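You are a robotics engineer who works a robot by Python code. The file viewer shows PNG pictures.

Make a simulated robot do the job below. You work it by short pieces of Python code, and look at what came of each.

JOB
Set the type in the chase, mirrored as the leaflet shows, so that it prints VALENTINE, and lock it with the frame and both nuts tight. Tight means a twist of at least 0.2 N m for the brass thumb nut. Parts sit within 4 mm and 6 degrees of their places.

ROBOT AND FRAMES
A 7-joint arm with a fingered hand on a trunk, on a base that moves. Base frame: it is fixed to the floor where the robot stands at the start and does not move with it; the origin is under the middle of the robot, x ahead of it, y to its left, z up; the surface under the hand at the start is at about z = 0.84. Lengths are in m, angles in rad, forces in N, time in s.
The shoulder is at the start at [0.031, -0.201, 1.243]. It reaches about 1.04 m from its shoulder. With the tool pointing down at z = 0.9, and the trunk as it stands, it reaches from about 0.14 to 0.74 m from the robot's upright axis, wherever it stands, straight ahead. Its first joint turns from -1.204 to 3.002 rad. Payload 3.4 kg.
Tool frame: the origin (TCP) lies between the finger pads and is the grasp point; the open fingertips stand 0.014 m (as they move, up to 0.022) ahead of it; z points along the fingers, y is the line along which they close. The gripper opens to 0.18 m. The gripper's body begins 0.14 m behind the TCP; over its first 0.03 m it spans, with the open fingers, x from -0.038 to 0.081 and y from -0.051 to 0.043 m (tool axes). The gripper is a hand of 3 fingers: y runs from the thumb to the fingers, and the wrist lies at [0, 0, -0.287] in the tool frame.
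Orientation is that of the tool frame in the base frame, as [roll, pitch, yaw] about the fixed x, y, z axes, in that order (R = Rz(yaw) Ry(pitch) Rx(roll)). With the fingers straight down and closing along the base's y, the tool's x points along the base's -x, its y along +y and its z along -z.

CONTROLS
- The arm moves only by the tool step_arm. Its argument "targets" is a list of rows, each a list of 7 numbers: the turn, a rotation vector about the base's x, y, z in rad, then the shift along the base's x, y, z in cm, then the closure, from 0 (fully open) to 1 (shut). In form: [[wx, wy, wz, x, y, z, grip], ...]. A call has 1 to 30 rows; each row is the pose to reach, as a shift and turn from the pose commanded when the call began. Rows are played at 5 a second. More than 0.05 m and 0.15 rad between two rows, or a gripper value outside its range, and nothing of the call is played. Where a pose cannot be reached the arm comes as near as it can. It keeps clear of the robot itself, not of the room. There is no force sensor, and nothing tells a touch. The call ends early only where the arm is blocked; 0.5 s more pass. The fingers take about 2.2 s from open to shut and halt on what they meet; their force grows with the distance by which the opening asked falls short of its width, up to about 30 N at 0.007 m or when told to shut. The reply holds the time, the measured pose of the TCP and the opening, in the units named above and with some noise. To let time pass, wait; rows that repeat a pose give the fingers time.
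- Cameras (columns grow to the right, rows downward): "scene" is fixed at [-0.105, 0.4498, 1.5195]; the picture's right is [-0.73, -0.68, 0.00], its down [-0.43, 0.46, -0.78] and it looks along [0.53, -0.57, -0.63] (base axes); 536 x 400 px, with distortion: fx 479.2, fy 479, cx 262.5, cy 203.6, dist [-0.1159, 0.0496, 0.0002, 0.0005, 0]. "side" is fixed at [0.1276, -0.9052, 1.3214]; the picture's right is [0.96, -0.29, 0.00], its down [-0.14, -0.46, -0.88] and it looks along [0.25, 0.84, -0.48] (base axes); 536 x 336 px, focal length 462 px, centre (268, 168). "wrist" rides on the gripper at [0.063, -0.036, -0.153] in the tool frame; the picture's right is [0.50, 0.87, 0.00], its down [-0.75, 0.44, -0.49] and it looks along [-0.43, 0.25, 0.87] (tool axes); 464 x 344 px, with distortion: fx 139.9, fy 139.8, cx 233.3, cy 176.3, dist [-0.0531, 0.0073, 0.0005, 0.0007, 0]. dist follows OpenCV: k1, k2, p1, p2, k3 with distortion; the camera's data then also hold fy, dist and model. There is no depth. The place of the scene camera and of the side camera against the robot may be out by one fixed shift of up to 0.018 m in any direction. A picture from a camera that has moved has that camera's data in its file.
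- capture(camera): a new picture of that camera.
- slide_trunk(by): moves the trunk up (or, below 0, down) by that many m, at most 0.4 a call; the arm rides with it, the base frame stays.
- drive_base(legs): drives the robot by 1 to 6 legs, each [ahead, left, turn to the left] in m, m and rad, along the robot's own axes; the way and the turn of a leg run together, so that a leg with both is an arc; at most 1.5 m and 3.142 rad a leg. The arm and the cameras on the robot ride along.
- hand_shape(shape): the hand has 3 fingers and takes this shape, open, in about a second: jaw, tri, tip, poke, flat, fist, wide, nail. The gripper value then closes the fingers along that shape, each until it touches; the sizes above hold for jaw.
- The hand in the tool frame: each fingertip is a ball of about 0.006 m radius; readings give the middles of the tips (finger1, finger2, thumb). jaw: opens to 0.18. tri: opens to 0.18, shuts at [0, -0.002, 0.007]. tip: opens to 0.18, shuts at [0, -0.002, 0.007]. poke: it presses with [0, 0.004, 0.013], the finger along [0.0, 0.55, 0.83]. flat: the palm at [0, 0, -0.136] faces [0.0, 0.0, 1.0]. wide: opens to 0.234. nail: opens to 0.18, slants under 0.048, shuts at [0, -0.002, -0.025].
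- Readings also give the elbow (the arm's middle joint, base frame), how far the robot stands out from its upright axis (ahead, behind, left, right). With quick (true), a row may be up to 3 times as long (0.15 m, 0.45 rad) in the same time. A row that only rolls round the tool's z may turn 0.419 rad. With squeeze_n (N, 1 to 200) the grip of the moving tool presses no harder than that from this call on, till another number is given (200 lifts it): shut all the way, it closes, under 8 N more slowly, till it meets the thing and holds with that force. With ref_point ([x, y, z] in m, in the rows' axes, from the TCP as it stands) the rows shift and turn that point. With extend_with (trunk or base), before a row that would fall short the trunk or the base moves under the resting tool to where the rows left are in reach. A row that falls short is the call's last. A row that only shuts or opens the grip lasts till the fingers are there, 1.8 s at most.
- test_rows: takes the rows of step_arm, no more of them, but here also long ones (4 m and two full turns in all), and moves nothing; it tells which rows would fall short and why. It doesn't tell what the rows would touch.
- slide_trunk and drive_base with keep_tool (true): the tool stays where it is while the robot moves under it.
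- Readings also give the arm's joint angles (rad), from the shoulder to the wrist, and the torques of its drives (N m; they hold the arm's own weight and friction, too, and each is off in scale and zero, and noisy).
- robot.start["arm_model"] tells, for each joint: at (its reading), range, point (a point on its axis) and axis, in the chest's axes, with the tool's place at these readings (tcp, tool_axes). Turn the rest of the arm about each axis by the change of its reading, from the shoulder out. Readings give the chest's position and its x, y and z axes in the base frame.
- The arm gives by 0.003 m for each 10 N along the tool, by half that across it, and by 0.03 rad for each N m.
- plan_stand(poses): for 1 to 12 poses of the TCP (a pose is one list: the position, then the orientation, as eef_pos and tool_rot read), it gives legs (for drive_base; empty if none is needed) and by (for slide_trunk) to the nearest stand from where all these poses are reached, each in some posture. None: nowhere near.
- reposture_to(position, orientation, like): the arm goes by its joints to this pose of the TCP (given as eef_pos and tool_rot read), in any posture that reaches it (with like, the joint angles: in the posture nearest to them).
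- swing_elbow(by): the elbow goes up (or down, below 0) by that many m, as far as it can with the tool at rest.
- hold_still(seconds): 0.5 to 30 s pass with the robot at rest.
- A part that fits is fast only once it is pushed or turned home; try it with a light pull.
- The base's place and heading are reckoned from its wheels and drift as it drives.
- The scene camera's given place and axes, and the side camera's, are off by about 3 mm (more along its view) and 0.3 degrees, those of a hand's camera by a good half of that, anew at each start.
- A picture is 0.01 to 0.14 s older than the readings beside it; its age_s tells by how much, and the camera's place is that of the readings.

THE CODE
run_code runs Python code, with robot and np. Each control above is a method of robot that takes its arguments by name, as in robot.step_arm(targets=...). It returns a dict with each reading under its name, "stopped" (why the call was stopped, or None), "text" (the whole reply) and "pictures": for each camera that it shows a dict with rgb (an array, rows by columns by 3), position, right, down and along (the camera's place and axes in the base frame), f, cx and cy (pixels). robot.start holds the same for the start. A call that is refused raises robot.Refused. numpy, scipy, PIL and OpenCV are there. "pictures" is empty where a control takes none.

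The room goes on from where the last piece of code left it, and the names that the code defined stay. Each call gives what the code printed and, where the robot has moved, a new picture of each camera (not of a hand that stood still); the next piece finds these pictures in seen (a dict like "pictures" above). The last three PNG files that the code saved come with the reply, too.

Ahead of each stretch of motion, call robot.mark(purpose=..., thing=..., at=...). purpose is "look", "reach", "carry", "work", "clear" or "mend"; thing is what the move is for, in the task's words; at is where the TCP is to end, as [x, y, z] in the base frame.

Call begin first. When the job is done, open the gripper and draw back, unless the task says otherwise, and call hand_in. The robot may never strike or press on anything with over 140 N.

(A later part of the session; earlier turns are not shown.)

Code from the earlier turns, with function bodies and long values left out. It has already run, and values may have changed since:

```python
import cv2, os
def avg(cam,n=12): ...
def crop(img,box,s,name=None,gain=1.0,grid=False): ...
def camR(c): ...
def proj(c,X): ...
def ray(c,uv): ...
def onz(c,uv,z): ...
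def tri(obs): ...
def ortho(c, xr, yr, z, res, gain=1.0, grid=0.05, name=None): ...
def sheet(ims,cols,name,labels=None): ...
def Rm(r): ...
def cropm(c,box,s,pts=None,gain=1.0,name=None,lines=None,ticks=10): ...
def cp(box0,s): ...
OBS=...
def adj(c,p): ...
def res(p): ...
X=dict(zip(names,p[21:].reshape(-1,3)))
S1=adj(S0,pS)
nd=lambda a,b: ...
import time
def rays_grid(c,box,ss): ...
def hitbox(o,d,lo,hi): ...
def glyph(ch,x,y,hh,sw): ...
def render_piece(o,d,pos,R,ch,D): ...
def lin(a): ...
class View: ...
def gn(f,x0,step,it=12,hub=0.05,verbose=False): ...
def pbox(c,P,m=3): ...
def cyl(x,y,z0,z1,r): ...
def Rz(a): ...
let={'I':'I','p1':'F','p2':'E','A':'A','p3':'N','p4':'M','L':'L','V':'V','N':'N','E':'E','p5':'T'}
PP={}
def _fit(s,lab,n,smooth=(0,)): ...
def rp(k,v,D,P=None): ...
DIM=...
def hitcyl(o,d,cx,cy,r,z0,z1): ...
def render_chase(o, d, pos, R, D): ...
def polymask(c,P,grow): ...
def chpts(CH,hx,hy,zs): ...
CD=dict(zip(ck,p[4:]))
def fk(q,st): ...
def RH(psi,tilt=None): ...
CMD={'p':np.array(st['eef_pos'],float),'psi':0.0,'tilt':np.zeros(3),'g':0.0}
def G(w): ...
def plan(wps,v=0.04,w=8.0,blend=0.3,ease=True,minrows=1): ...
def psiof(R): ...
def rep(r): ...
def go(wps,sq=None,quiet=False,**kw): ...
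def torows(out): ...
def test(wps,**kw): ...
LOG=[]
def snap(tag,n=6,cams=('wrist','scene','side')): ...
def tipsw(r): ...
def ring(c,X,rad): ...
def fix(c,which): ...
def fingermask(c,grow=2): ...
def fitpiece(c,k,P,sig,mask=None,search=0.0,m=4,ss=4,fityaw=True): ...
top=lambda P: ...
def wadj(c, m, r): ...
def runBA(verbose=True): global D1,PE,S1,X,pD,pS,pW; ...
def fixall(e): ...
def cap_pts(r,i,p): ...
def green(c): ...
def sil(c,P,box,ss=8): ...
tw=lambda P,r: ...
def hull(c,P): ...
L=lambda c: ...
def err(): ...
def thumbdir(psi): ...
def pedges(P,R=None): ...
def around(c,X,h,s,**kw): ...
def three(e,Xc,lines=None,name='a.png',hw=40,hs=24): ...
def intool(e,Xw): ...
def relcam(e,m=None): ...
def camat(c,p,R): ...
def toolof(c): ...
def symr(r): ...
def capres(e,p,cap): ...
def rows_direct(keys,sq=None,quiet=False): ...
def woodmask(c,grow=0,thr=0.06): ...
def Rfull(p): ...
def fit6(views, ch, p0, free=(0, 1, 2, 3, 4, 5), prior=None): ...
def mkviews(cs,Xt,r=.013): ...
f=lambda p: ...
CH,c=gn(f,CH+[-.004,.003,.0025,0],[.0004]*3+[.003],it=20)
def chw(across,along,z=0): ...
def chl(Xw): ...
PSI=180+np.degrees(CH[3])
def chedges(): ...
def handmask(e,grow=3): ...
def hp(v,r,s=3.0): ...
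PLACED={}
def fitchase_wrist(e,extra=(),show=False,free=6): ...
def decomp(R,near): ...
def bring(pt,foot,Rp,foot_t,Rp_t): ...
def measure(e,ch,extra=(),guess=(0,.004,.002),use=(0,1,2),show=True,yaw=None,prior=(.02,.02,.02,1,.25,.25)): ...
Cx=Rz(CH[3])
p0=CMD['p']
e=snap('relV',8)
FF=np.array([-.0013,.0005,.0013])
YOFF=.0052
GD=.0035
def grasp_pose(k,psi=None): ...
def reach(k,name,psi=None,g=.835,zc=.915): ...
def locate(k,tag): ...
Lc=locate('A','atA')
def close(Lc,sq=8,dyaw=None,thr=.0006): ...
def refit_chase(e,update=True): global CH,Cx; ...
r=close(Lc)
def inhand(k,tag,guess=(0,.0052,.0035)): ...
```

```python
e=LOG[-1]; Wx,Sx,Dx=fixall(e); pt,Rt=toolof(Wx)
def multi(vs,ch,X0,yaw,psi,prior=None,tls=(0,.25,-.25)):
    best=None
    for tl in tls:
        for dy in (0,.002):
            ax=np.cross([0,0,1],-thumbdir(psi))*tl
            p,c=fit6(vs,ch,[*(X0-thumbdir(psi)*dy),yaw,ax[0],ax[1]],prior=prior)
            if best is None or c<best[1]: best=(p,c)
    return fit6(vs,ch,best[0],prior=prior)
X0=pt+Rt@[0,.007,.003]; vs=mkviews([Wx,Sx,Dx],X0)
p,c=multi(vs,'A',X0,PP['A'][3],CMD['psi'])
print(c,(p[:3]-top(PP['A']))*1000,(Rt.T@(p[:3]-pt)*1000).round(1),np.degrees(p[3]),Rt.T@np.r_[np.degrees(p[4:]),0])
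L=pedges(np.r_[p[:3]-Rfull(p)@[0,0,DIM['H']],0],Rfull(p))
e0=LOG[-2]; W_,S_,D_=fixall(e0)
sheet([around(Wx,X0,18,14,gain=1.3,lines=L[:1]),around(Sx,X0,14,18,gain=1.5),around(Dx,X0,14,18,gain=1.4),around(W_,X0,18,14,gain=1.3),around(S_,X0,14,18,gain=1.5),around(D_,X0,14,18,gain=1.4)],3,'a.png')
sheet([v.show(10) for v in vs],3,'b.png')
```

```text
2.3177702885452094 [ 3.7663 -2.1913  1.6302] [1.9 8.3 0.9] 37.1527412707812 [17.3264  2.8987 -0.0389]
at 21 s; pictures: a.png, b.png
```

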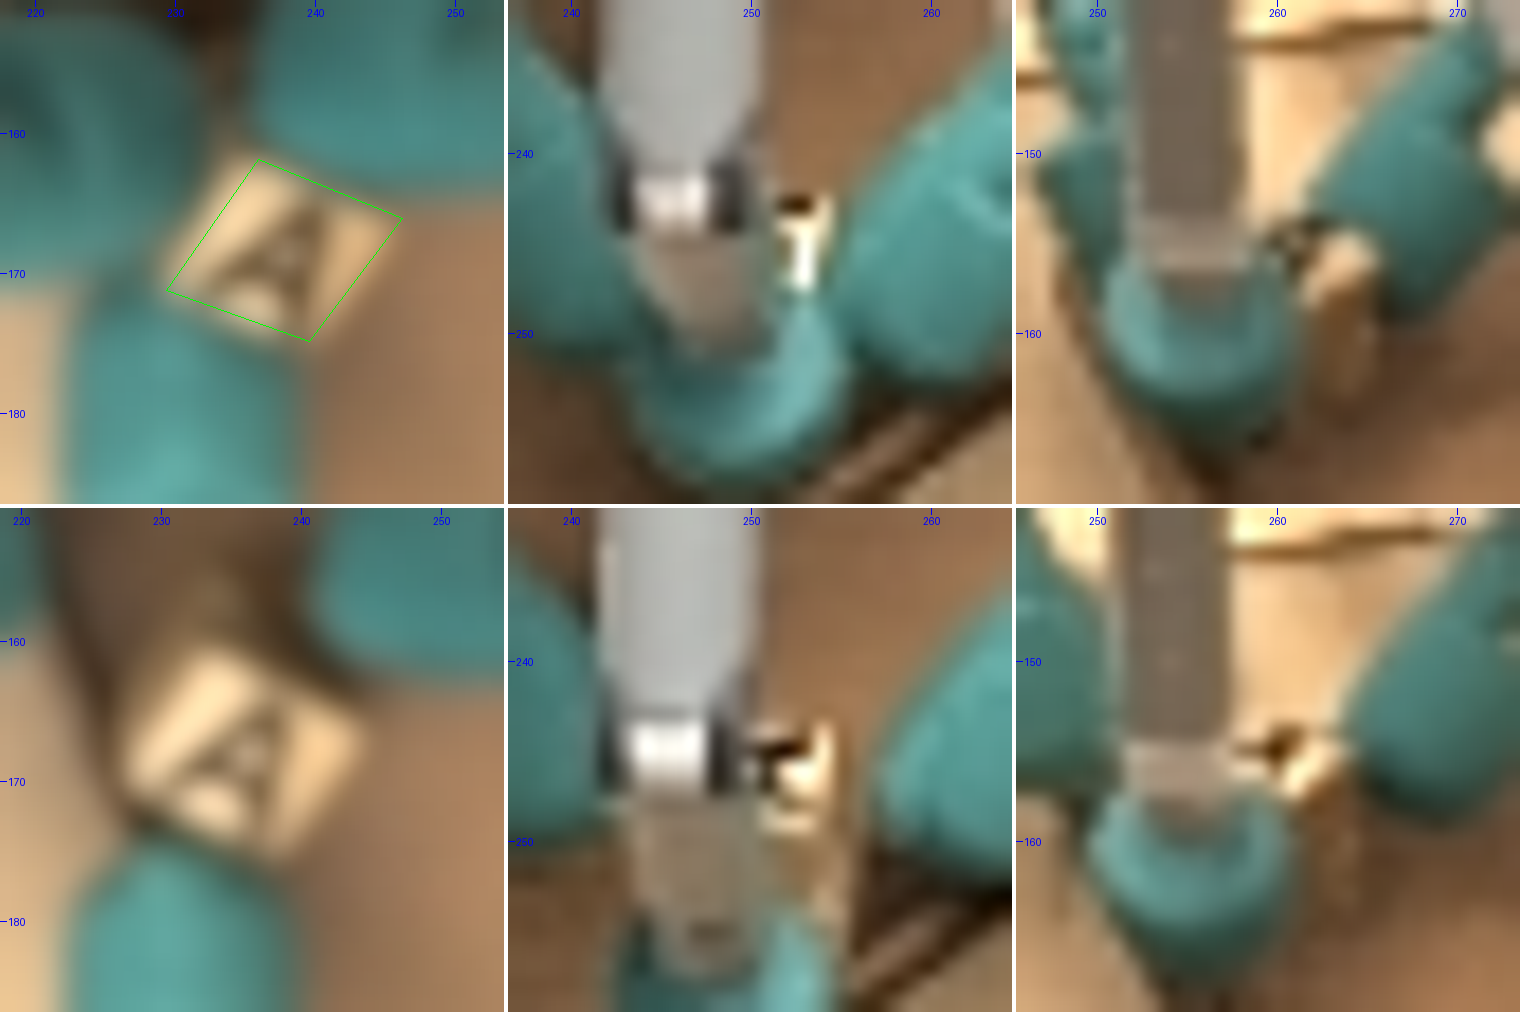

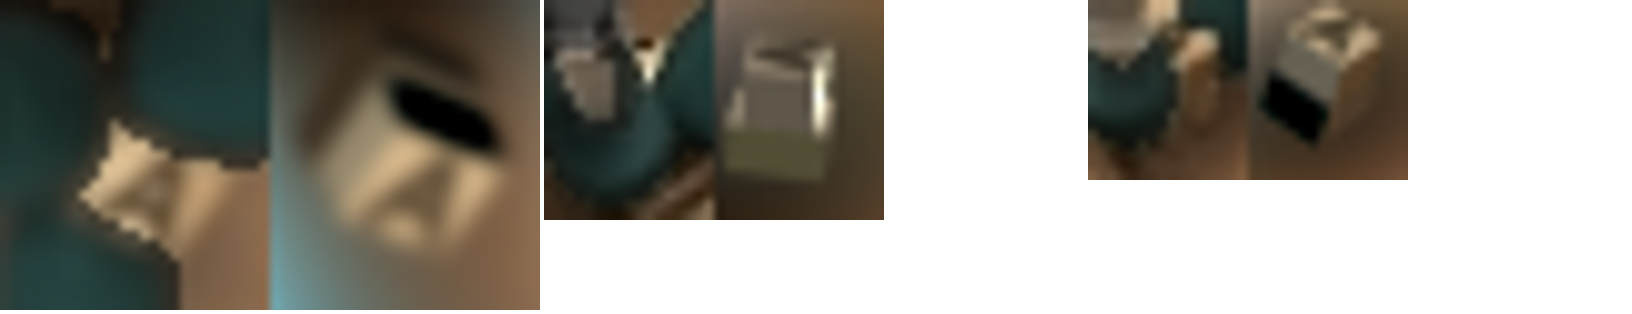

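```python
robot.mark(purpose='mend',thing='type A',at=(CMD['p']+FF).tolist())
YOFF=.002
r=rows_direct([dict(g=.86),dict(p=CMD['p']+RH(CMD['psi'])@[0.0004,.0035,0.0005]),dict()])
Lc=locate('A','atA2')
```

```text
t 23.1 stopped None pos [0.369, -0.0265, 0.8675] err mm [-1.  -0.7  1.5] rot err deg [-0.02 -0.01  0.35] w 0.0248 q [1.456, 0.557, -1.642, 2.033, -1.756, 1.497, -0.754]
in tool [0.5 0.7 2.5] yaw off -4.2 (earlier estimate 0.0 ) vs map [0.8 0.4] read z 3.2 1.86
at 23 s; pictures: scene, wrist, side, a.png
```

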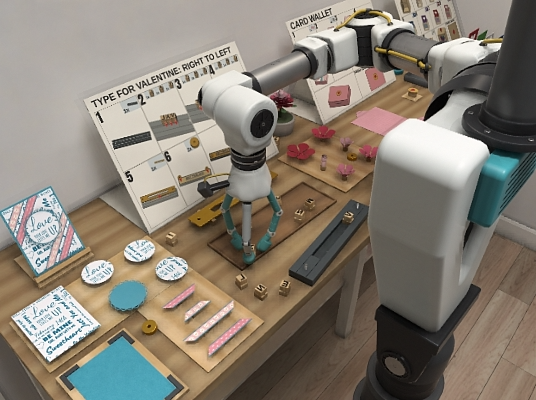

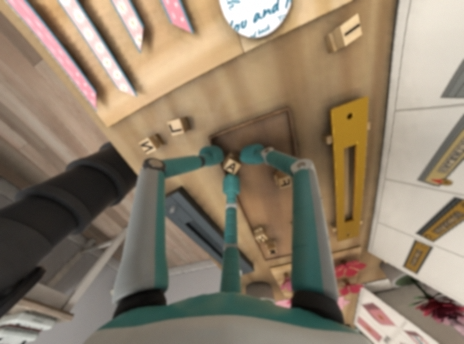

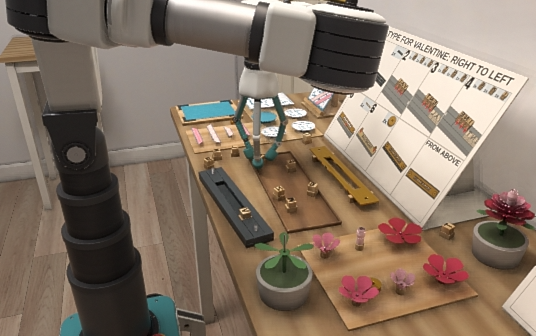

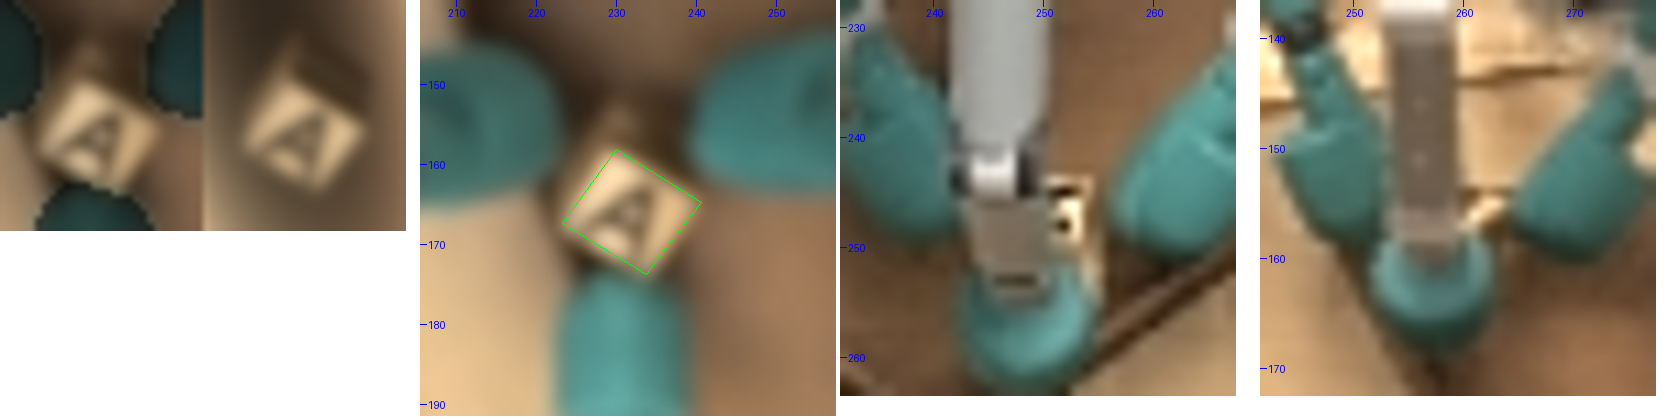

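```python
GC=.932
def close(Lc,sq=8,dyaw=None,thr=.0006,g=None):
    q=Lc['q']; d=RH(CMD['psi'],CMD['tilt'])@np.array([q[0],q[1]-YOFF,q[2]-GD]); dyaw=(Lc['dy']+Lc['dy0'])/2 if dyaw is None else dyaw
    keys=[dict(p=CMD['p']+d,psi=CMD['psi']+dyaw)] if np.linalg.norm(d)>thr or abs(dyaw)>1 else []
    r=rows_direct(keys+[dict(g=g or GC)],sq=sq); print(r['fingertips']); return r
def inhand(k,tag,guess=(0,.002,.0035)):
    e=snap(tag,8); Wx,Sx,Dx=fixall(e); pt,Rt=toolof(Wx); X0=pt+Rt@guess
    vs=mkviews([Wx,Sx,Dx],X0); p,c=multi(vs,let[k],X0,np.radians(psiof(Rt)-180),CMD['psi'],prior=(.02,.02,.004,1,.25,.25),tls=(0,.15))
    q=Rt.T@(p[:3]-pt); yw=(np.degrees(p[3])-psiof(Rt)+45)%90-45
    print('in tool',(q*1000).round(1),'yaw',yw.round(1),'tilt',(Rt.T@np.r_[np.degrees(p[4:]),0]).round(1),round(c,2))
    L=pedges(np.r_[p[:3]-Rfull(p)@[0,0,DIM['H']],0],Rfull(p))[:1]
    sheet([vs[0].show(7),around(Wx,X0,26,8,gain=1.3,lines=L),around(Sx,X0,18,11,gain=1.4),around(Dx,X0,18,11,gain=1.3)],4,'a.png')
    return dict(q=q,yaw=yw,Rrel=Rt.T@Rfull(p))
r=close(Lc,dyaw=-3.5); ih=inhand('A','gripA2')
```

```text
t 24.5 stopped None pos [0.3691, -0.0234, 0.8679] err mm [-0.6  1.1  1. ] rot err deg [0.07 0.26 0.13] w 0.0187 q [1.452, 0.553, -1.635, 2.03, -1.754, 1.501, -0.691]
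[[0.0122, 0.0053, 0.0056], [-0.0118, 0.0048, 0.0076], [0.0003, -0.0122, 0.0053]]
in tool [0.9 0.9 0.6] yaw -3.0 tilt [ 10.9 -16.1   0. ] 2.93
at 24 s; pictures: scene, wrist, side, a.png
```

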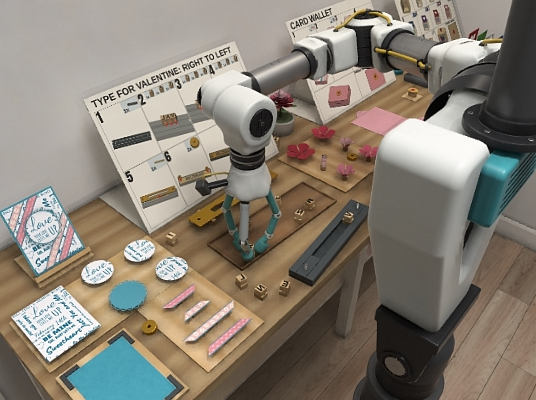

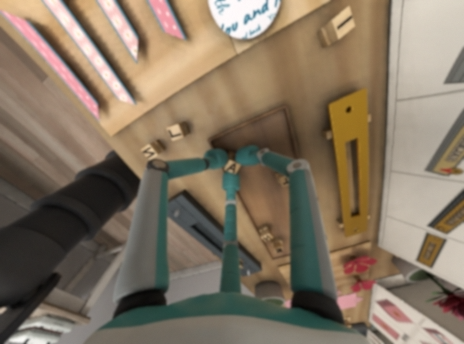

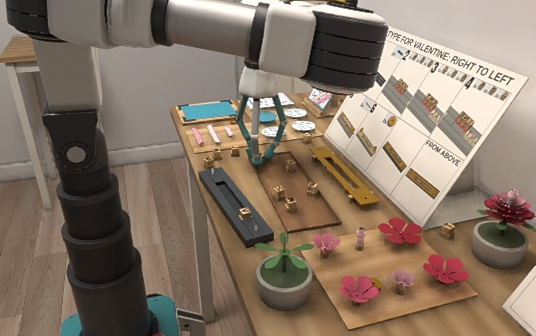

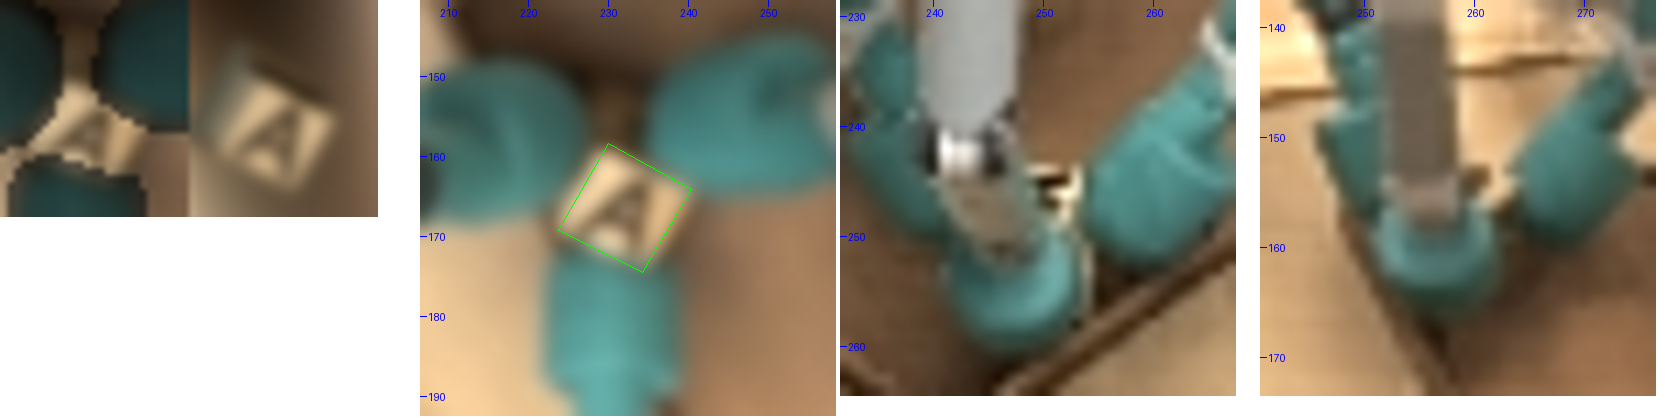

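```python
def linkmask(c,pt,Rt,r,grow=0):
    m=np.zeros(c['rgb'].shape[:2],np.uint8)
    for i in range(3):
        t=np.array(r['fingertips'][i]); rho=np.linalg.norm(t[:2]); rad=np.array([[.866,.5,0],[-.866,.5,0],[0,-1,0]][i])
        J=[t+rad*.014-[0,0,.019],t+rad*.022-[0,0,.028],rad*(.040+.55*rho)+[0,0,-.066],rad*.03+[0,0,-.14]]
        for a,b,w in zip(J[:-1],J[1:],(.006,.008,.010)):
            P=np.array([q+w*np.array(s) for q in(a,b) for s in((1,0,0),(-1,0,0),(0,1,0),(0,-1,0),(0,0,1),(0,0,-1),(.7,.7,0),(-.7,.7,0),(.7,-.7,0),(-.7,-.7,0))])
            cv2.fillConvexPoly(m,cv2.convexHull(proj(c,pt+P@Rt.T).round().astype(np.int32)),1)
    return m==0
def greenmask(c,grow):
    im=np.asarray(c['rgb'],np.float32); s=im.mean(-1)+15; bad=(im[...,1]-im[...,0])/s>0.17
    return (cv2.dilate(bad.astype(np.uint8),np.ones((3,3),np.uint8),iterations=grow)==0) if grow else ~bad
def edgegreen(c):
    im=np.asarray(c['rgb'],np.float32); s=im.mean(-1)+15; g=(im[...,1]-im[...,0])/s
    near=cv2.dilate((g>0.17).astype(np.uint8),np.ones((3,3),np.uint8))>0
    return ~(near&(g>-0.06))
def static(v,skip=None):
    lab,t=render_chase(v.o,v.d,CH[:3],Rz(CH[3]),CD); lab=np.where(lab>0,np.array([0,8,9,10,11,12,13,14,14,10])[lab],0)
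    for k,P in PLACED.items():
        if k==skip: continue
        l2,t2=render_piece(v.o,v.d,P[:3],Rz(P[3]),let[k],DIM); m=t2<t; lab=np.where(m,14+l2,lab); t=np.minimum(t,t2)
    v.slab,v.st=lab,t
def mkviews2(cs,Xt,pt,Rt,r,skip=None,rad=.014):
    vs=[]
    for c in cs:
        w=c['f']<200; m=(greenmask(c,2) if w else edgegreen(c)&linkmask(c,pt,Rt,r))
        v=View(c,pbox(c,cyl(Xt[0],Xt[1],Xt[2]-.023,Xt[2]+.001,rad),2 if w else 1),4 if w else 6,1.15 if w else .22,m); static(v,skip); vs.append(v)
    return vs
def fit6(views,ch,p0,free=(0,1,2,3,4,5),prior=None,pc=None):
    p0=np.array(p0,float); free=list(free); pc=p0 if pc is None else pc
    def f(x):
        p=p0.copy(); p[free]=x; R=Rfull(p); pos=p[:3]-R@[0,0,DIM['H']]; r=[]
        for v in views:
            lab,t=render_piece(v.o,v.d,pos,R,ch,DIM)
            if hasattr(v,'slab'): r.append(v.fit(np.where(t<v.st+.001,np.where(lab>0,lab,v.slab),v.slab),22,smooth=(0,10)))
            else: r.append(v.fit(lab,8))
        if prior is not None: r.append(((p-pc)/np.array(prior)*0.05)[free])
        return np.concatenate(r)
    x,c=gn(f,p0[free],np.array([.0003,.0003,.0003,.04,.04,.04])[free],it=25); p=p0.copy(); p[free]=x; return p,c
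def measure(e,k,guess=(0,.002,.002),use=(0,1,2),tls=(0,.15),wfit=True):
    _,Sx,Dx=fixall(e); Wc=wadj(e['wrist'],pW,e['r']); pc=np.zeros(6); v=None
    pt,Rt=toolof(Wc); extra=[cyl(P[0],P[1],P[2]+.008,P[2]+.024,.012) for P in PLACED.values()]+[cyl(*(pt+Rt@guess)[:2],pt[2]-.026,pt[2],.012)]
    if wfit: Wc,pc,v=fitchase_wrist(e,extra)
    pt,Rt=toolof(Wc); X0=pt+Rt@guess
    vs=mkviews2([[Wc,Sx,Dx][i] for i in use],X0,pt,Rt,e['r'],skip=k); best=None; pr=(.02,.02,.01,1,.25,.25); p0=np.r_[X0,CH[3],0,0]
    for tl in tls:
        for dy in(0,.0015):
            ax=np.cross([0,0,1],-thumbdir(CMD['psi']))*tl
            o=fit6(vs,let[k],[*(X0-thumbdir(CMD['psi'])*dy),CH[3],ax[0],ax[1]],prior=pr,pc=p0)
            if best is None or o[1]<best[1]: best=o
    p,c=fit6(vs,let[k],best[0],prior=pr,pc=p0); bot=p[:3]-Rfull(p)@[0,0,DIM['H']]
    tl=Rz(CH[3]).T@np.r_[np.degrees(p[4:]),0]
    print('camfix',(pc*1000).round(1),'tcp',(chl(pt)*1000).round(1),'read',(chl(e['r']['eef_pos'])*1000).round(1))
    print('top',(chl(p[:3])*1000).round(1),'foot',(chl(bot)*1000).round(1),'yaw',np.degrees(p[3]-CH[3]).round(1),'tilt',tl[:2].round(1),round(c,3),'tool',(Rt.T@(p[:3]-pt)*1000).round(1))
    L=pedges(np.r_[bot,0],Rfull(p))[::2]+chedges(); Xc=X0-[0,0,.008]
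    sheet([x.show(8) for x in vs],3,'b.png'); sheet([around(Wc,Xc,22,12,gain=1.4,lines=L),around(Sx,Xc,14,18,gain=1.6,lines=L),around(Dx,Xc,14,18,gain=1.6,lines=L)],3,'a.png')
    return dict(pt=pt,Rt=Rt,p=p,foot=bot,R=Rfull(p),Wc=Wc,v=v,vs=vs)
FF=np.array([-.0016,.0005,.0013])
def carry(name,along,dyaw=0,h=.005,zc=.918,yoff=None,psi=None):
    yoff=YOFF if yoff is None else yoff
    tgt=chw(0,along+yoff,.0255+h); c=tgt-FF; p0=CMD['p']; u=c-p0; u[2]=0; L=np.linalg.norm(u); u/=L
    robot.mark(purpose='carry',thing=name,at=chw(0,along,.021).tolist())
    r=go([dict(p=p0+[0,0,.028],v=.013),dict(p=np.r_[(p0+u*min(.025,L/3))[:2],zc],v=.03),dict(p=np.r_[(c-u*min(.015,L/3))[:2],zc],psi=(PSI if psi is None else psi)+dyaw,tilt=np.zeros(3),v=.035),dict(p=c+[0,0,.016],v=.015),dict(p=c,v=.006)])
    print(r['fingertips']); return r
r=carry('type A',-.0485+.005,dyaw=2,yoff=.0012); e=snap('hoverA',8); M=measure(e,'A')
```

```text
t 27.9 stopped None pos [0.2787, -0.2121, 0.8863] err mm [-1.2 -0.8  0.9] rot err deg [-0.14  0.27 -0.1 ] w 0.0158 q [1.429, 1.211, -1.611, 2.436, -1.77, 1.492, -0.515]
[[0.0126, 0.0068, 0.0066], [-0.0117, 0.0057, 0.0072], [0.0001, -0.0111, 0.0049]]
camfix [-1.8  1.2 -5.6 19.6  8.8 -7.8] tcp [ -2.1 -40.9  24.3] read [  0.2 -43.6  30.1]
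top [ -1.1 -42.6  22.6] foot [ -2.  -37.5   1.2] yaw 3.9 tilt [13.5  2.4] 2.636 tool [1.  1.8 1.6]
at 28 s; pictures: scene, wrist, side, b.png, a.png
```

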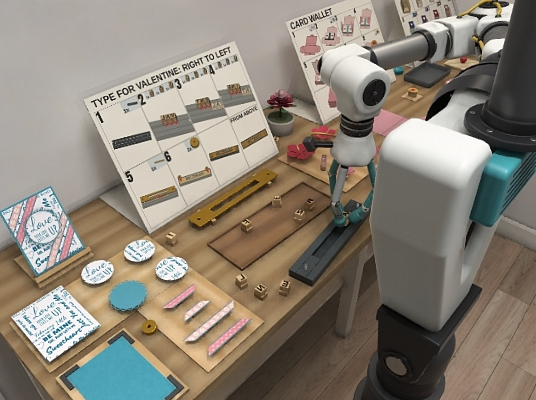

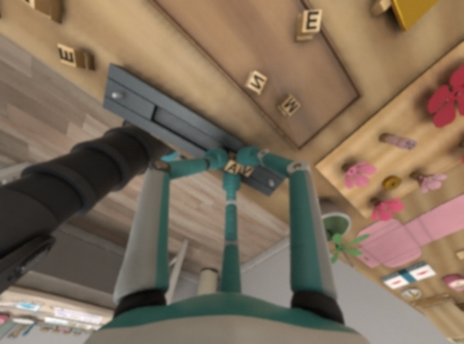

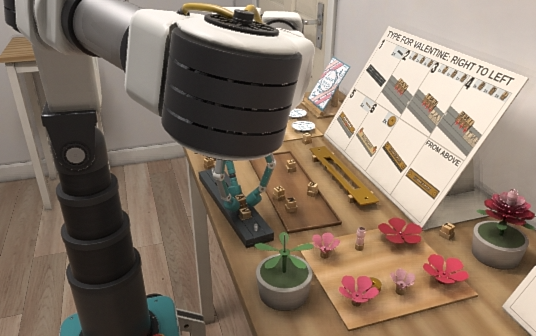

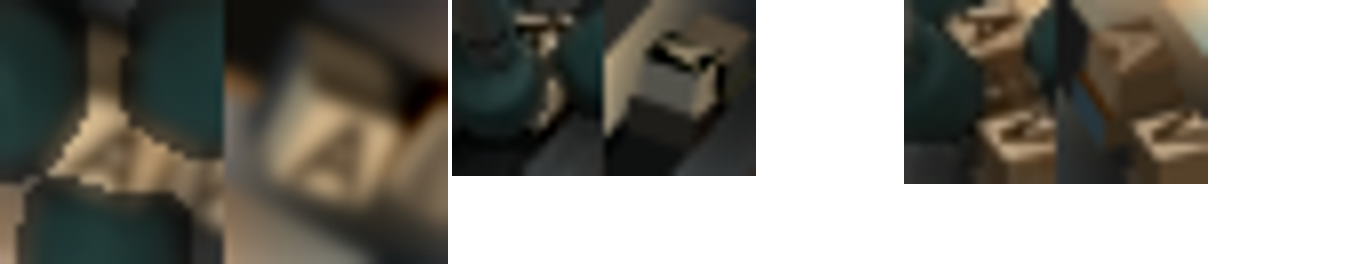

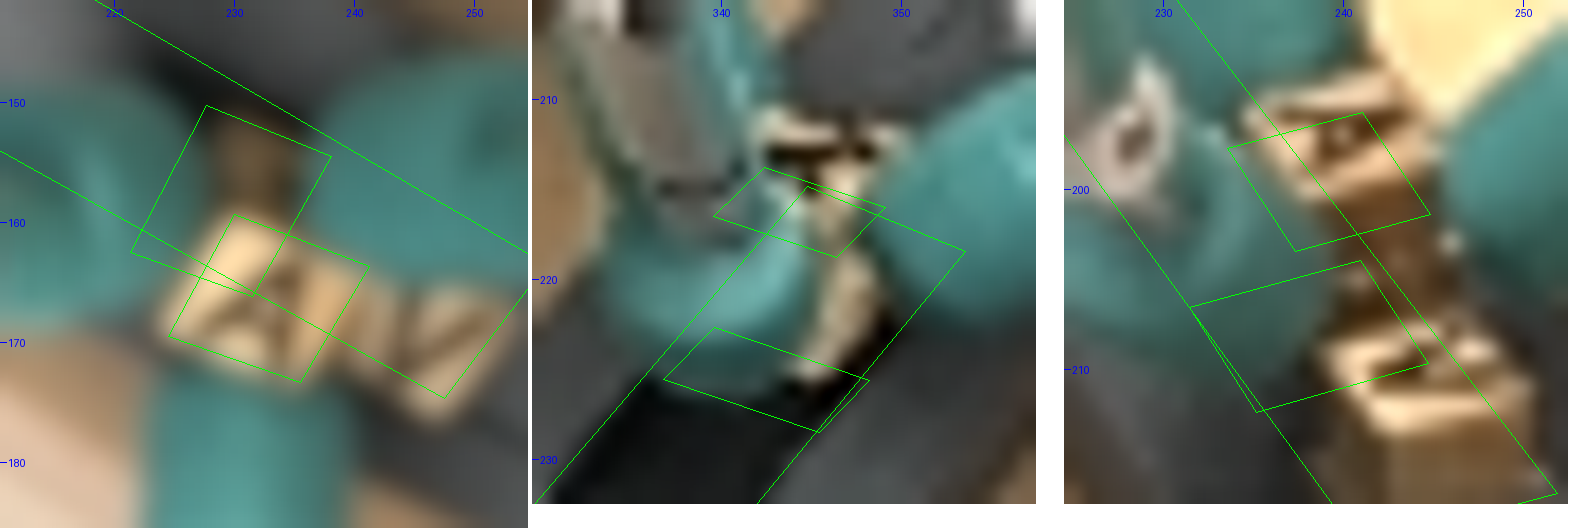

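```python
def fitchase_wrist(e,held=None,skip=None):
    c=wadj(e['wrist'],pW,e['r']); pt,Rt=toolof(c); a0=chl(pt)[1]; lo,hi=max(-.136,a0-.13),min(.136,a0+.14)
    dense=np.array([chw(a,b,z) for a,z in((-.022,0),(.034,-.017),(.034,0)) for b in np.linspace(lo,hi,15)])
    m=polymask(c,dense,0)*handmask(e,1)*greenmask(c,3)
    if held is not None: m=m*(1-polymask(c,held,2))
    v=View(c,pbox(c,dense,3),3,1.15,m); sel=cv2.resize(cv2.dilate(v.w,np.ones((9,9))),None,fx=3,fy=3,interpolation=cv2.INTER_NEAREST)>0
    dc=v.dc[sel]
    def cam(p):
        R=Rz(p[3]); d=adj(c,np.r_[0,0,0,0,0,p[3]]); d['position']=pt+R@(c['position']-pt)+p[:3]; return d
    class T: pass
    def f(p):
        cc=cam(p); u=T(); u.o=cc['position']; u.d=(dc@camR(cc)).astype(np.float32); static(u,skip); lab=np.zeros(sel.shape,int); lab[sel]=u.slab
        return np.r_[hp(v,v.fit(lab,22,smooth=(0,10,13))),p[:3]/.0015*.08,p[3]/.003*.08]
    p,cs=gn(f,np.zeros(4),[.0004]*3+[.003],it=8,hub=.03)
    return cam(p),p,v
def measure(e,k,guess=(0,.002,.002),use=(0,1,2),tls=(0,.15),wfit=True):
    _,Sx,Dx=fixall(e); Wc=wadj(e['wrist'],pW,e['r']); pc=np.zeros(4); v=None
    pt,Rt=toolof(Wc); X0=pt+Rt@guess
    if wfit: Wc,pc,v=fitchase_wrist(e,cyl(X0[0],X0[1],X0[2]-.023,X0[2]+.002,.012),skip=k)
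    pt,Rt=toolof(Wc); X0=pt+Rt@guess
    vs=mkviews2([[Wc,Sx,Dx][i] for i in use],X0,pt,Rt,e['r'],skip=k); best=None; pr=(.02,.02,.01,1,.25,.25); p0=np.r_[X0,CH[3],0,0]
    for tl in tls:
        for dz in(0,.0015,-.0015):
            ax=np.cross([0,0,1],-thumbdir(CMD['psi']))*tl
            o=fit6(vs,let[k],[*(X0+[0,0,dz]),CH[3],ax[0],ax[1]],prior=pr,pc=p0)
            if best is None or o[1]<best[1]: best=o
    p,c=fit6(vs,let[k],best[0],prior=pr,pc=p0); bot=p[:3]-Rfull(p)@[0,0,DIM['H']]
    tl=Rz(CH[3]).T@np.r_[np.degrees(p[4:]),0]
    print('camfix',(pc*1000).round(1),'tcp',(chl(pt)*1000).round(1),'read',(chl(e['r']['eef_pos'])*1000).round(1))
    print('top',(chl(p[:3])*1000).round(1),'foot',(chl(bot)*1000).round(1),'yaw',np.degrees(p[3]-CH[3]).round(1),'tilt',tl[:2].round(1),round(c,3),'tool',(Rt.T@(p[:3]-pt)*1000).round(1))
    L=pedges(np.r_[bot,0],Rfull(p))[::2]+chedges(); Xc=X0-[0,0,.008]
    sheet([x.show(8) for x in vs],3,'b.png'); sheet([around(Wc,Xc,22,12,gain=1.4,lines=L),around(Sx,Xc,14,18,gain=1.6,lines=L),around(Dx,Xc,14,18,gain=1.6,lines=L)],3,'a.png')
    return dict(pt=pt,Rt=Rt,p=p,foot=bot,R=Rfull(p),Wc=Wc,v=v,vs=vs)
t=time.time(); M=measure(e,'A'); print(time.time()-t); M['v'].show(4).save('c.png')
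```

```text
camfix [ 0.1  0.7 -0.3  0.7] tcp [ -0.3 -41.7  29.7] read [  0.2 -43.6  30.1]
top [  0.5 -43.5  28.1] foot [ -0.1 -40.7   6.3] yaw 1.5 tilt [7.5 1.7] 1.136 tool [0.7 1.9 1.5]
28.257601976394653
at 28 s; pictures: b.png, a.png, c.png
```

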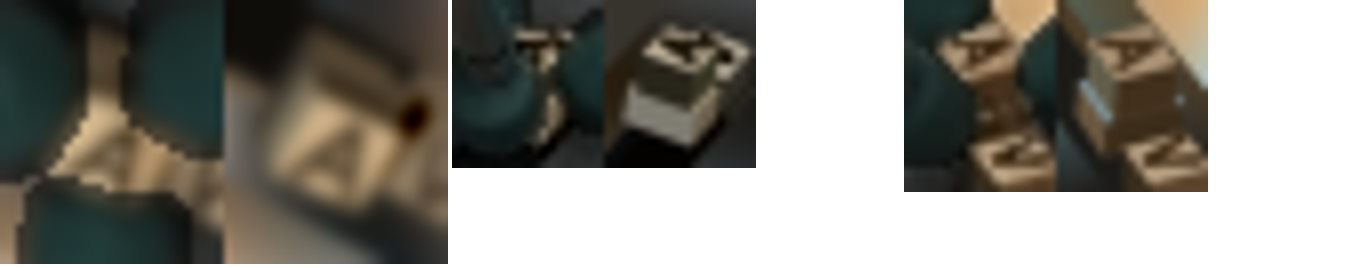

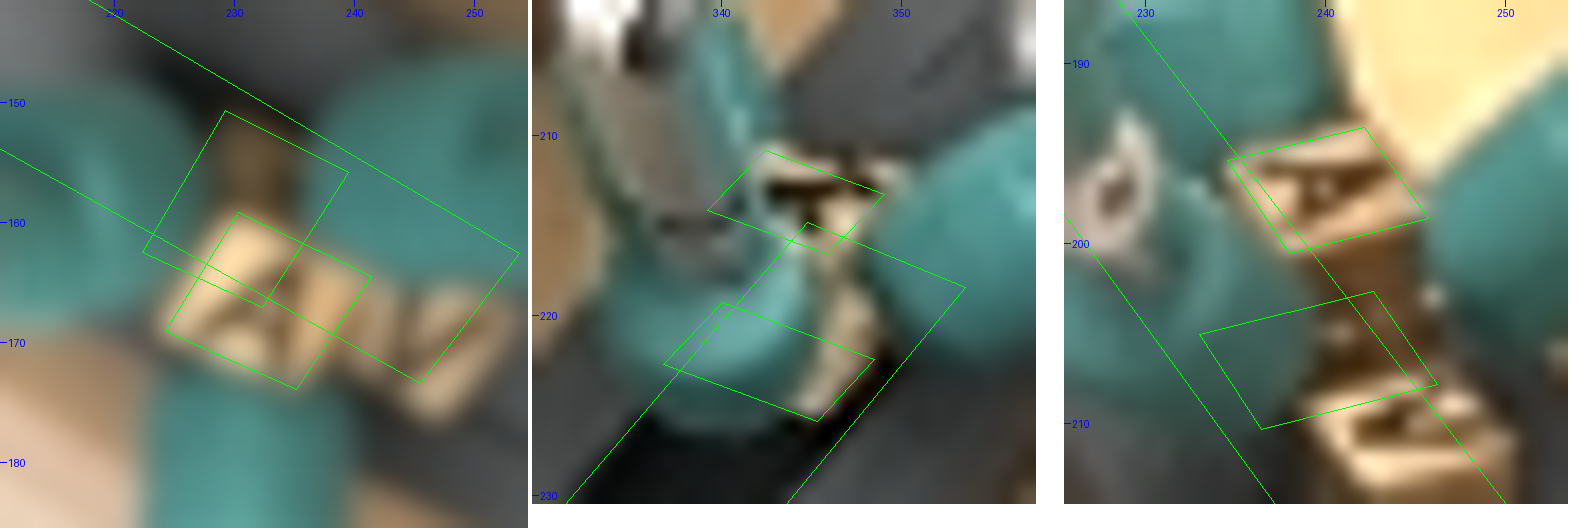

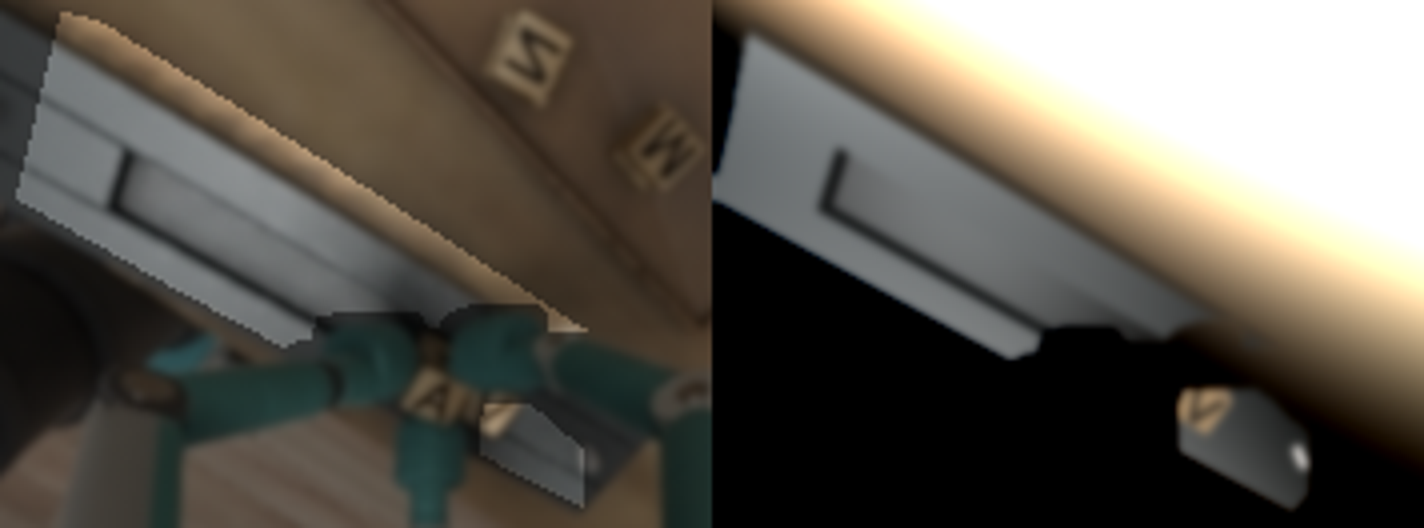

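```python
def align(M,along,z=.002,across=0):
    k=bring(M['pt'],M['foot'],M['R'],chw(across,along,z),Rz(CH[3])); r=go([{**k,'w':3.5,'v':.004}]); print(k,r['fingertips']); return r
r=align(M,-.0465); e=snap('hoverA2',8); M=measure(e,'A',guess=(0.0005,.002,.0015),tls=(0,))
```

```text
t 29.1 stopped None pos [0.2778, -0.2142, 0.8821] err mm [-2.  -0.1  1. ] rot err deg [-0.02 -0.    0.09] w 0.0169 q [1.436, 1.086, -1.651, 2.466, -1.869, 1.611, -0.332]
{'p': array([ 0.2798, -0.2141,  0.8811]), 'psi': np.float64(188.75258040274593), 'tilt': array([-7.2096, -2.5646, -0.    ])} [[0.0126, 0.0068, 0.0066], [-0.011, 0.0064, 0.0075], [0.0001, -0.0111, 0.0049]]
camfix [-1.3  1.1  0.   1.3] tcp [ -0.6 -44.4  25.5] read [ -1.  -45.6  25.9]
top [  0.3 -46.6  24.3] foot [  0.1 -46.2   2.3] yaw 2.0 tilt [1.  0.5] 1.597 tool [0.9 2.  1.6]
at 29 s; pictures: scene, wrist, side, b.png, a.png
```

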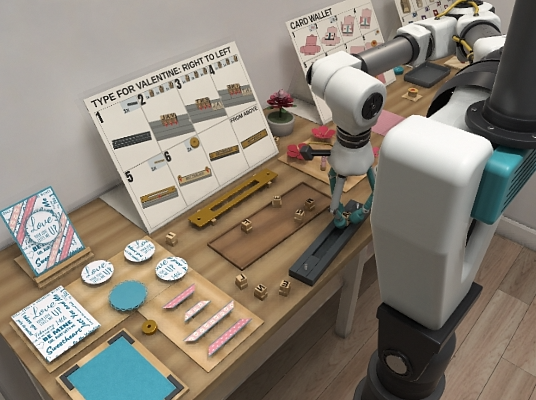

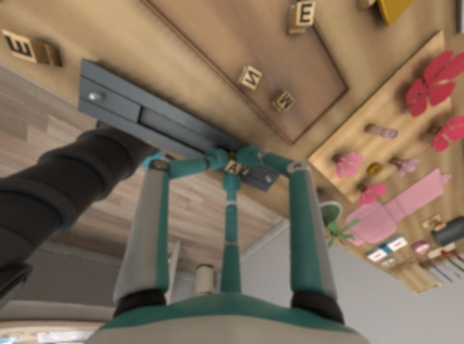

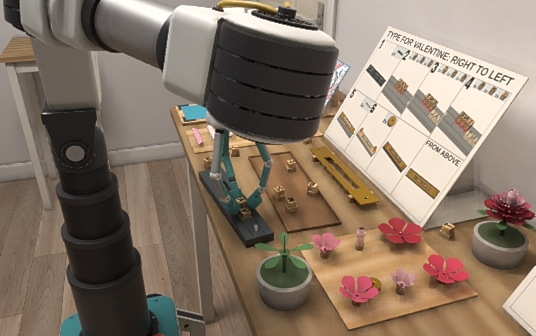

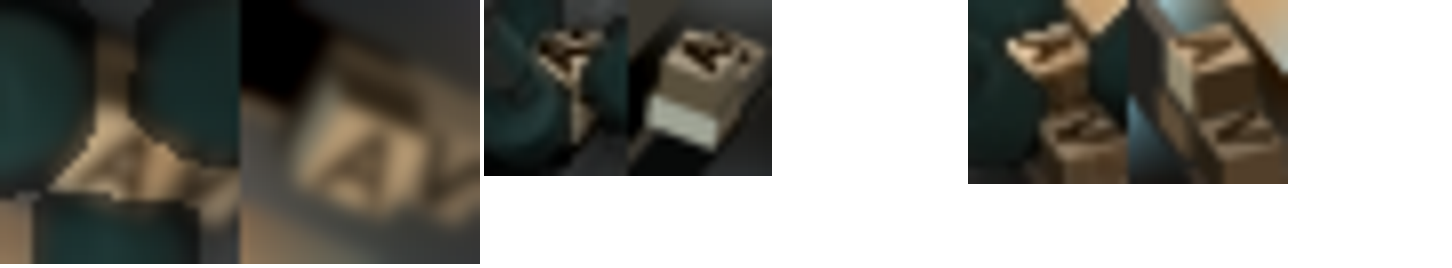

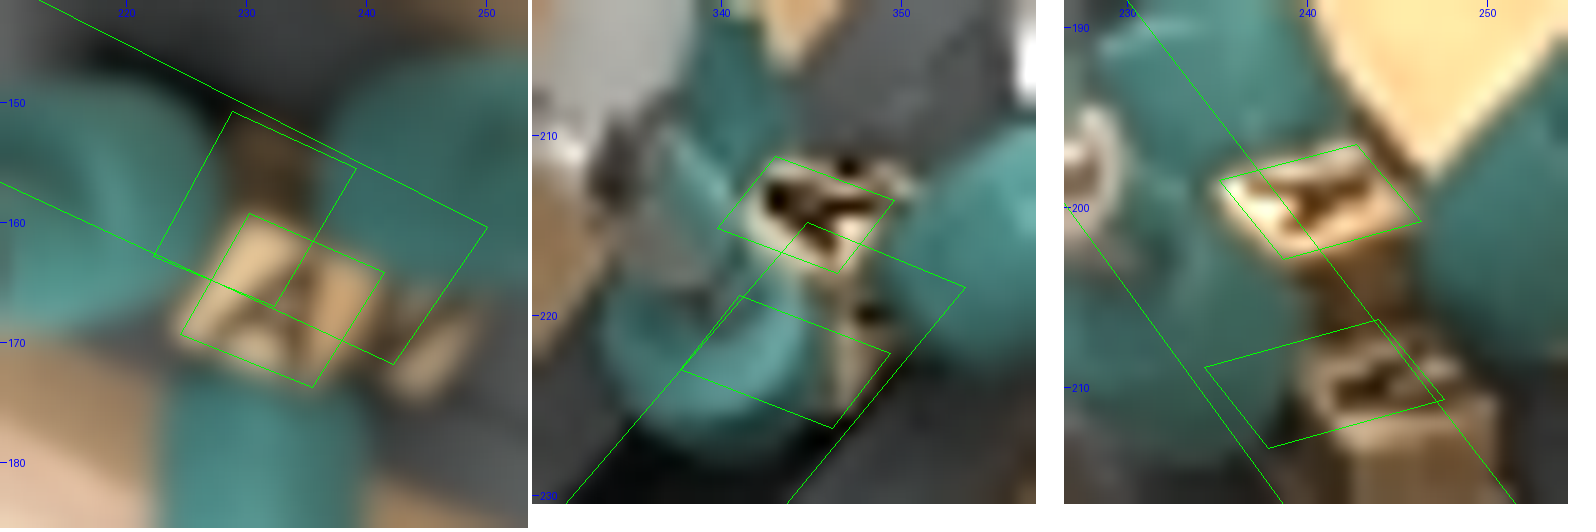

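```python
def lower(M,along,zin=-.0035,dyaw=None,slide=True):
    f=chl(M['foot']); dyaw=-0.75*np.degrees(M['p'][3]-CH[3]) if dyaw is None else dyaw; p0=CMD['p']; dz=zin-f[2]; da=along-f[1] if slide else 0; dx=-f[0]
    ks=[dict(p=p0+Cx@[dx,0,dz*.15],psi=CMD['psi']+dyaw),dict(p=p0+Cx@[dx,0,dz*.45]),dict(p=p0+Cx@[dx,da*.1,dz*.75]),dict(p=p0+Cx@[dx,da*.55,dz]),dict(p=p0+Cx@[dx,da,dz])]
    r=rows_direct(ks); print(r['fingertips']); return r
r=lower(M,-.0483); e=snap('inA',8); M=measure(e,'A',guess=(0.0005,.002,.0015),tls=(0,))
```

```text
t 30.5 stopped None pos [0.2783, -0.2154, 0.8763] err mm [-1.7  0.8  1. ] rot err deg [-0.12  0.42  0.21] w 0.0164 q [1.422, 1.091, -1.656, 2.456, -1.883, 1.602, -0.318]
[[0.0126, 0.0068, 0.0066], [-0.0127, 0.0068, 0.0069], [0.0005, -0.0117, 0.0058]]
camfix [-1.7 -0.3 -0.2  2.7] tcp [ -0.1 -46.3  19.4] read [ -0.7 -46.8  20.1]
top [  0.2 -48.5  18.2] foot [ -0.7 -46.6  -3.7] yaw 0.6 tilt [4.9 2.4] 1.336 tool [0.2 2.  1.4]
at 31 s; pictures: scene, wrist, side, b.png, a.png
```

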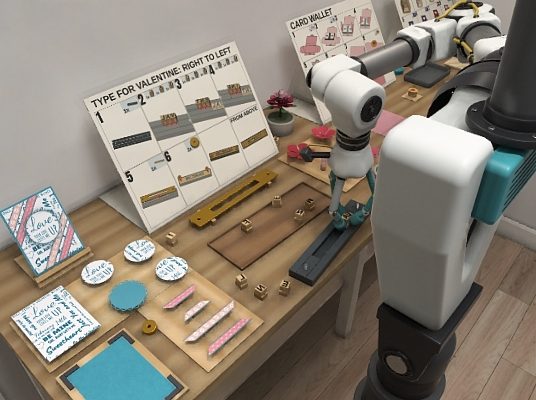

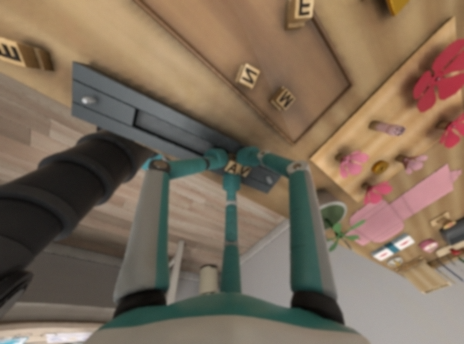

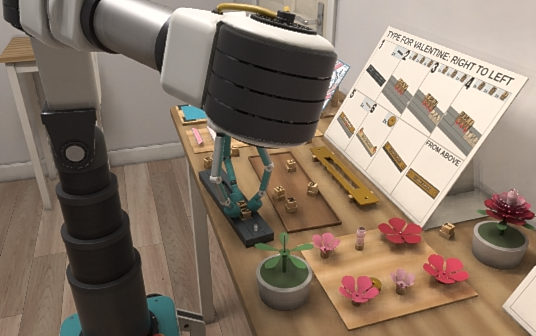

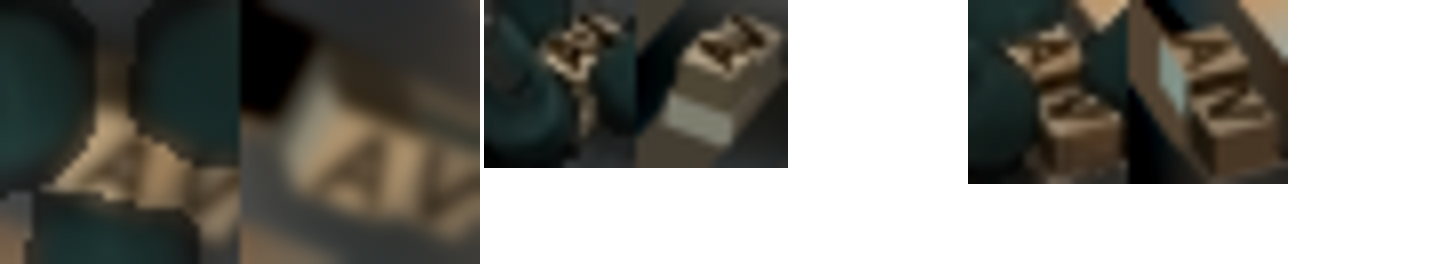

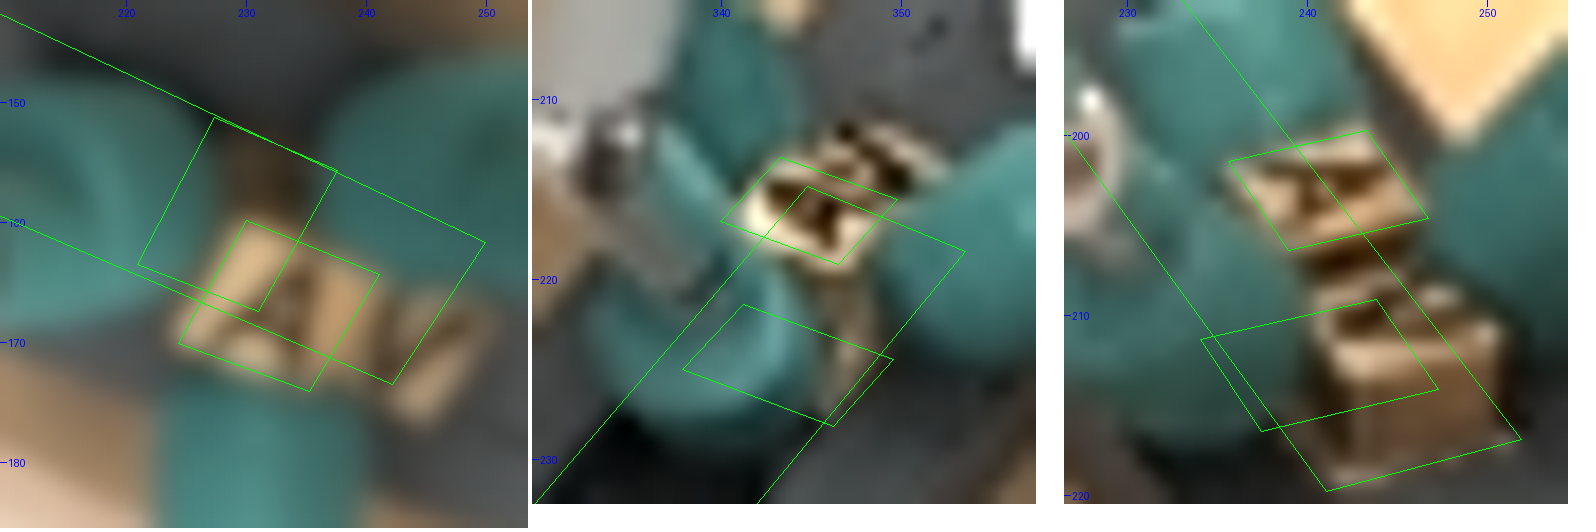

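```python
def fitrow(e,keys,wrist=True,free=(0,1,2,3,4,5),show=True):
    _,Sx,Dx=fixall(e); Wc=wadj(e['wrist'],pW,e['r']); cs=[Sx,Dx]
    if wrist: Wc,pc,v=fitchase_wrist(e); cs=[Wc]+cs
    pt,Rt=toolof(Wc); ims=[]
    for k in keys:
        P=PLACED[k]; X0=top(P); vs=mkviews2(cs,X0,pt,Rt,e['r'],skip=k); p0=np.r_[X0,P[3],0,0]
        p,c=fit6(vs,let[k],p0,free=free,prior=(.02,.02,.01,1,.1,.1)); bot=p[:3]-Rfull(p)@[0,0,DIM['H']]
        print(k,'top',(chl(p[:3])*1000).round(1),'foot',(chl(bot)*1000).round(1),'yaw',np.degrees(p[3]-CH[3]).round(1),'tilt',(Cx.T@np.r_[np.degrees(p[4:]),0])[:2].round(1),round(c,2))
        PLACED[k]=np.r_[p[:3]-[0,0,DIM['H']],p[3]]; ims+=[x.show(7) for x in vs]
    if show:
        Xc=top(PLACED[keys[-1]]); L=[pedges(P)[0] for P in PLACED.values()]
        sheet([around(Wc,Xc,30,9,gain=1.4,lines=L),around(Sx,Xc,20,13,gain=1.6,lines=L),around(Dx,Xc,20,13,gain=1.6,lines=L)],3,'a.png')
r=rows_direct([dict(g=.86)])
PLACED['A']=np.r_[chw(0,-.048,-.0096),CH[3]]
e=snap('relA',8); fitrow(e,['A','V','A'])
```

```text
t 31.7 stopped None pos [0.279, -0.2175, 0.8755] err mm [-1.  -1.3  0.2] rot err deg [-0.1   0.3   0.09] w 0.0257 q [1.422, 1.093, -1.656, 2.456, -1.885, 1.602, -0.319]
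A top [  0.3 -48.7  12.4] foot [ -0.1 -47.6  -9.6] yaw -0.9 tilt [2.8 0.8] 2.03
V top [ -0.1 -64.6  12.4] foot [  0.2 -64.5  -9.7] yaw -0.4 tilt [ 0.2 -0.6] 1.94
A top [  0.3 -48.7  12.3] foot [ -0.1 -47.7  -9.6] yaw -1.2 tilt [2.6 0.8] 1.99
at 32 s; pictures: scene, wrist, side, a.png
```

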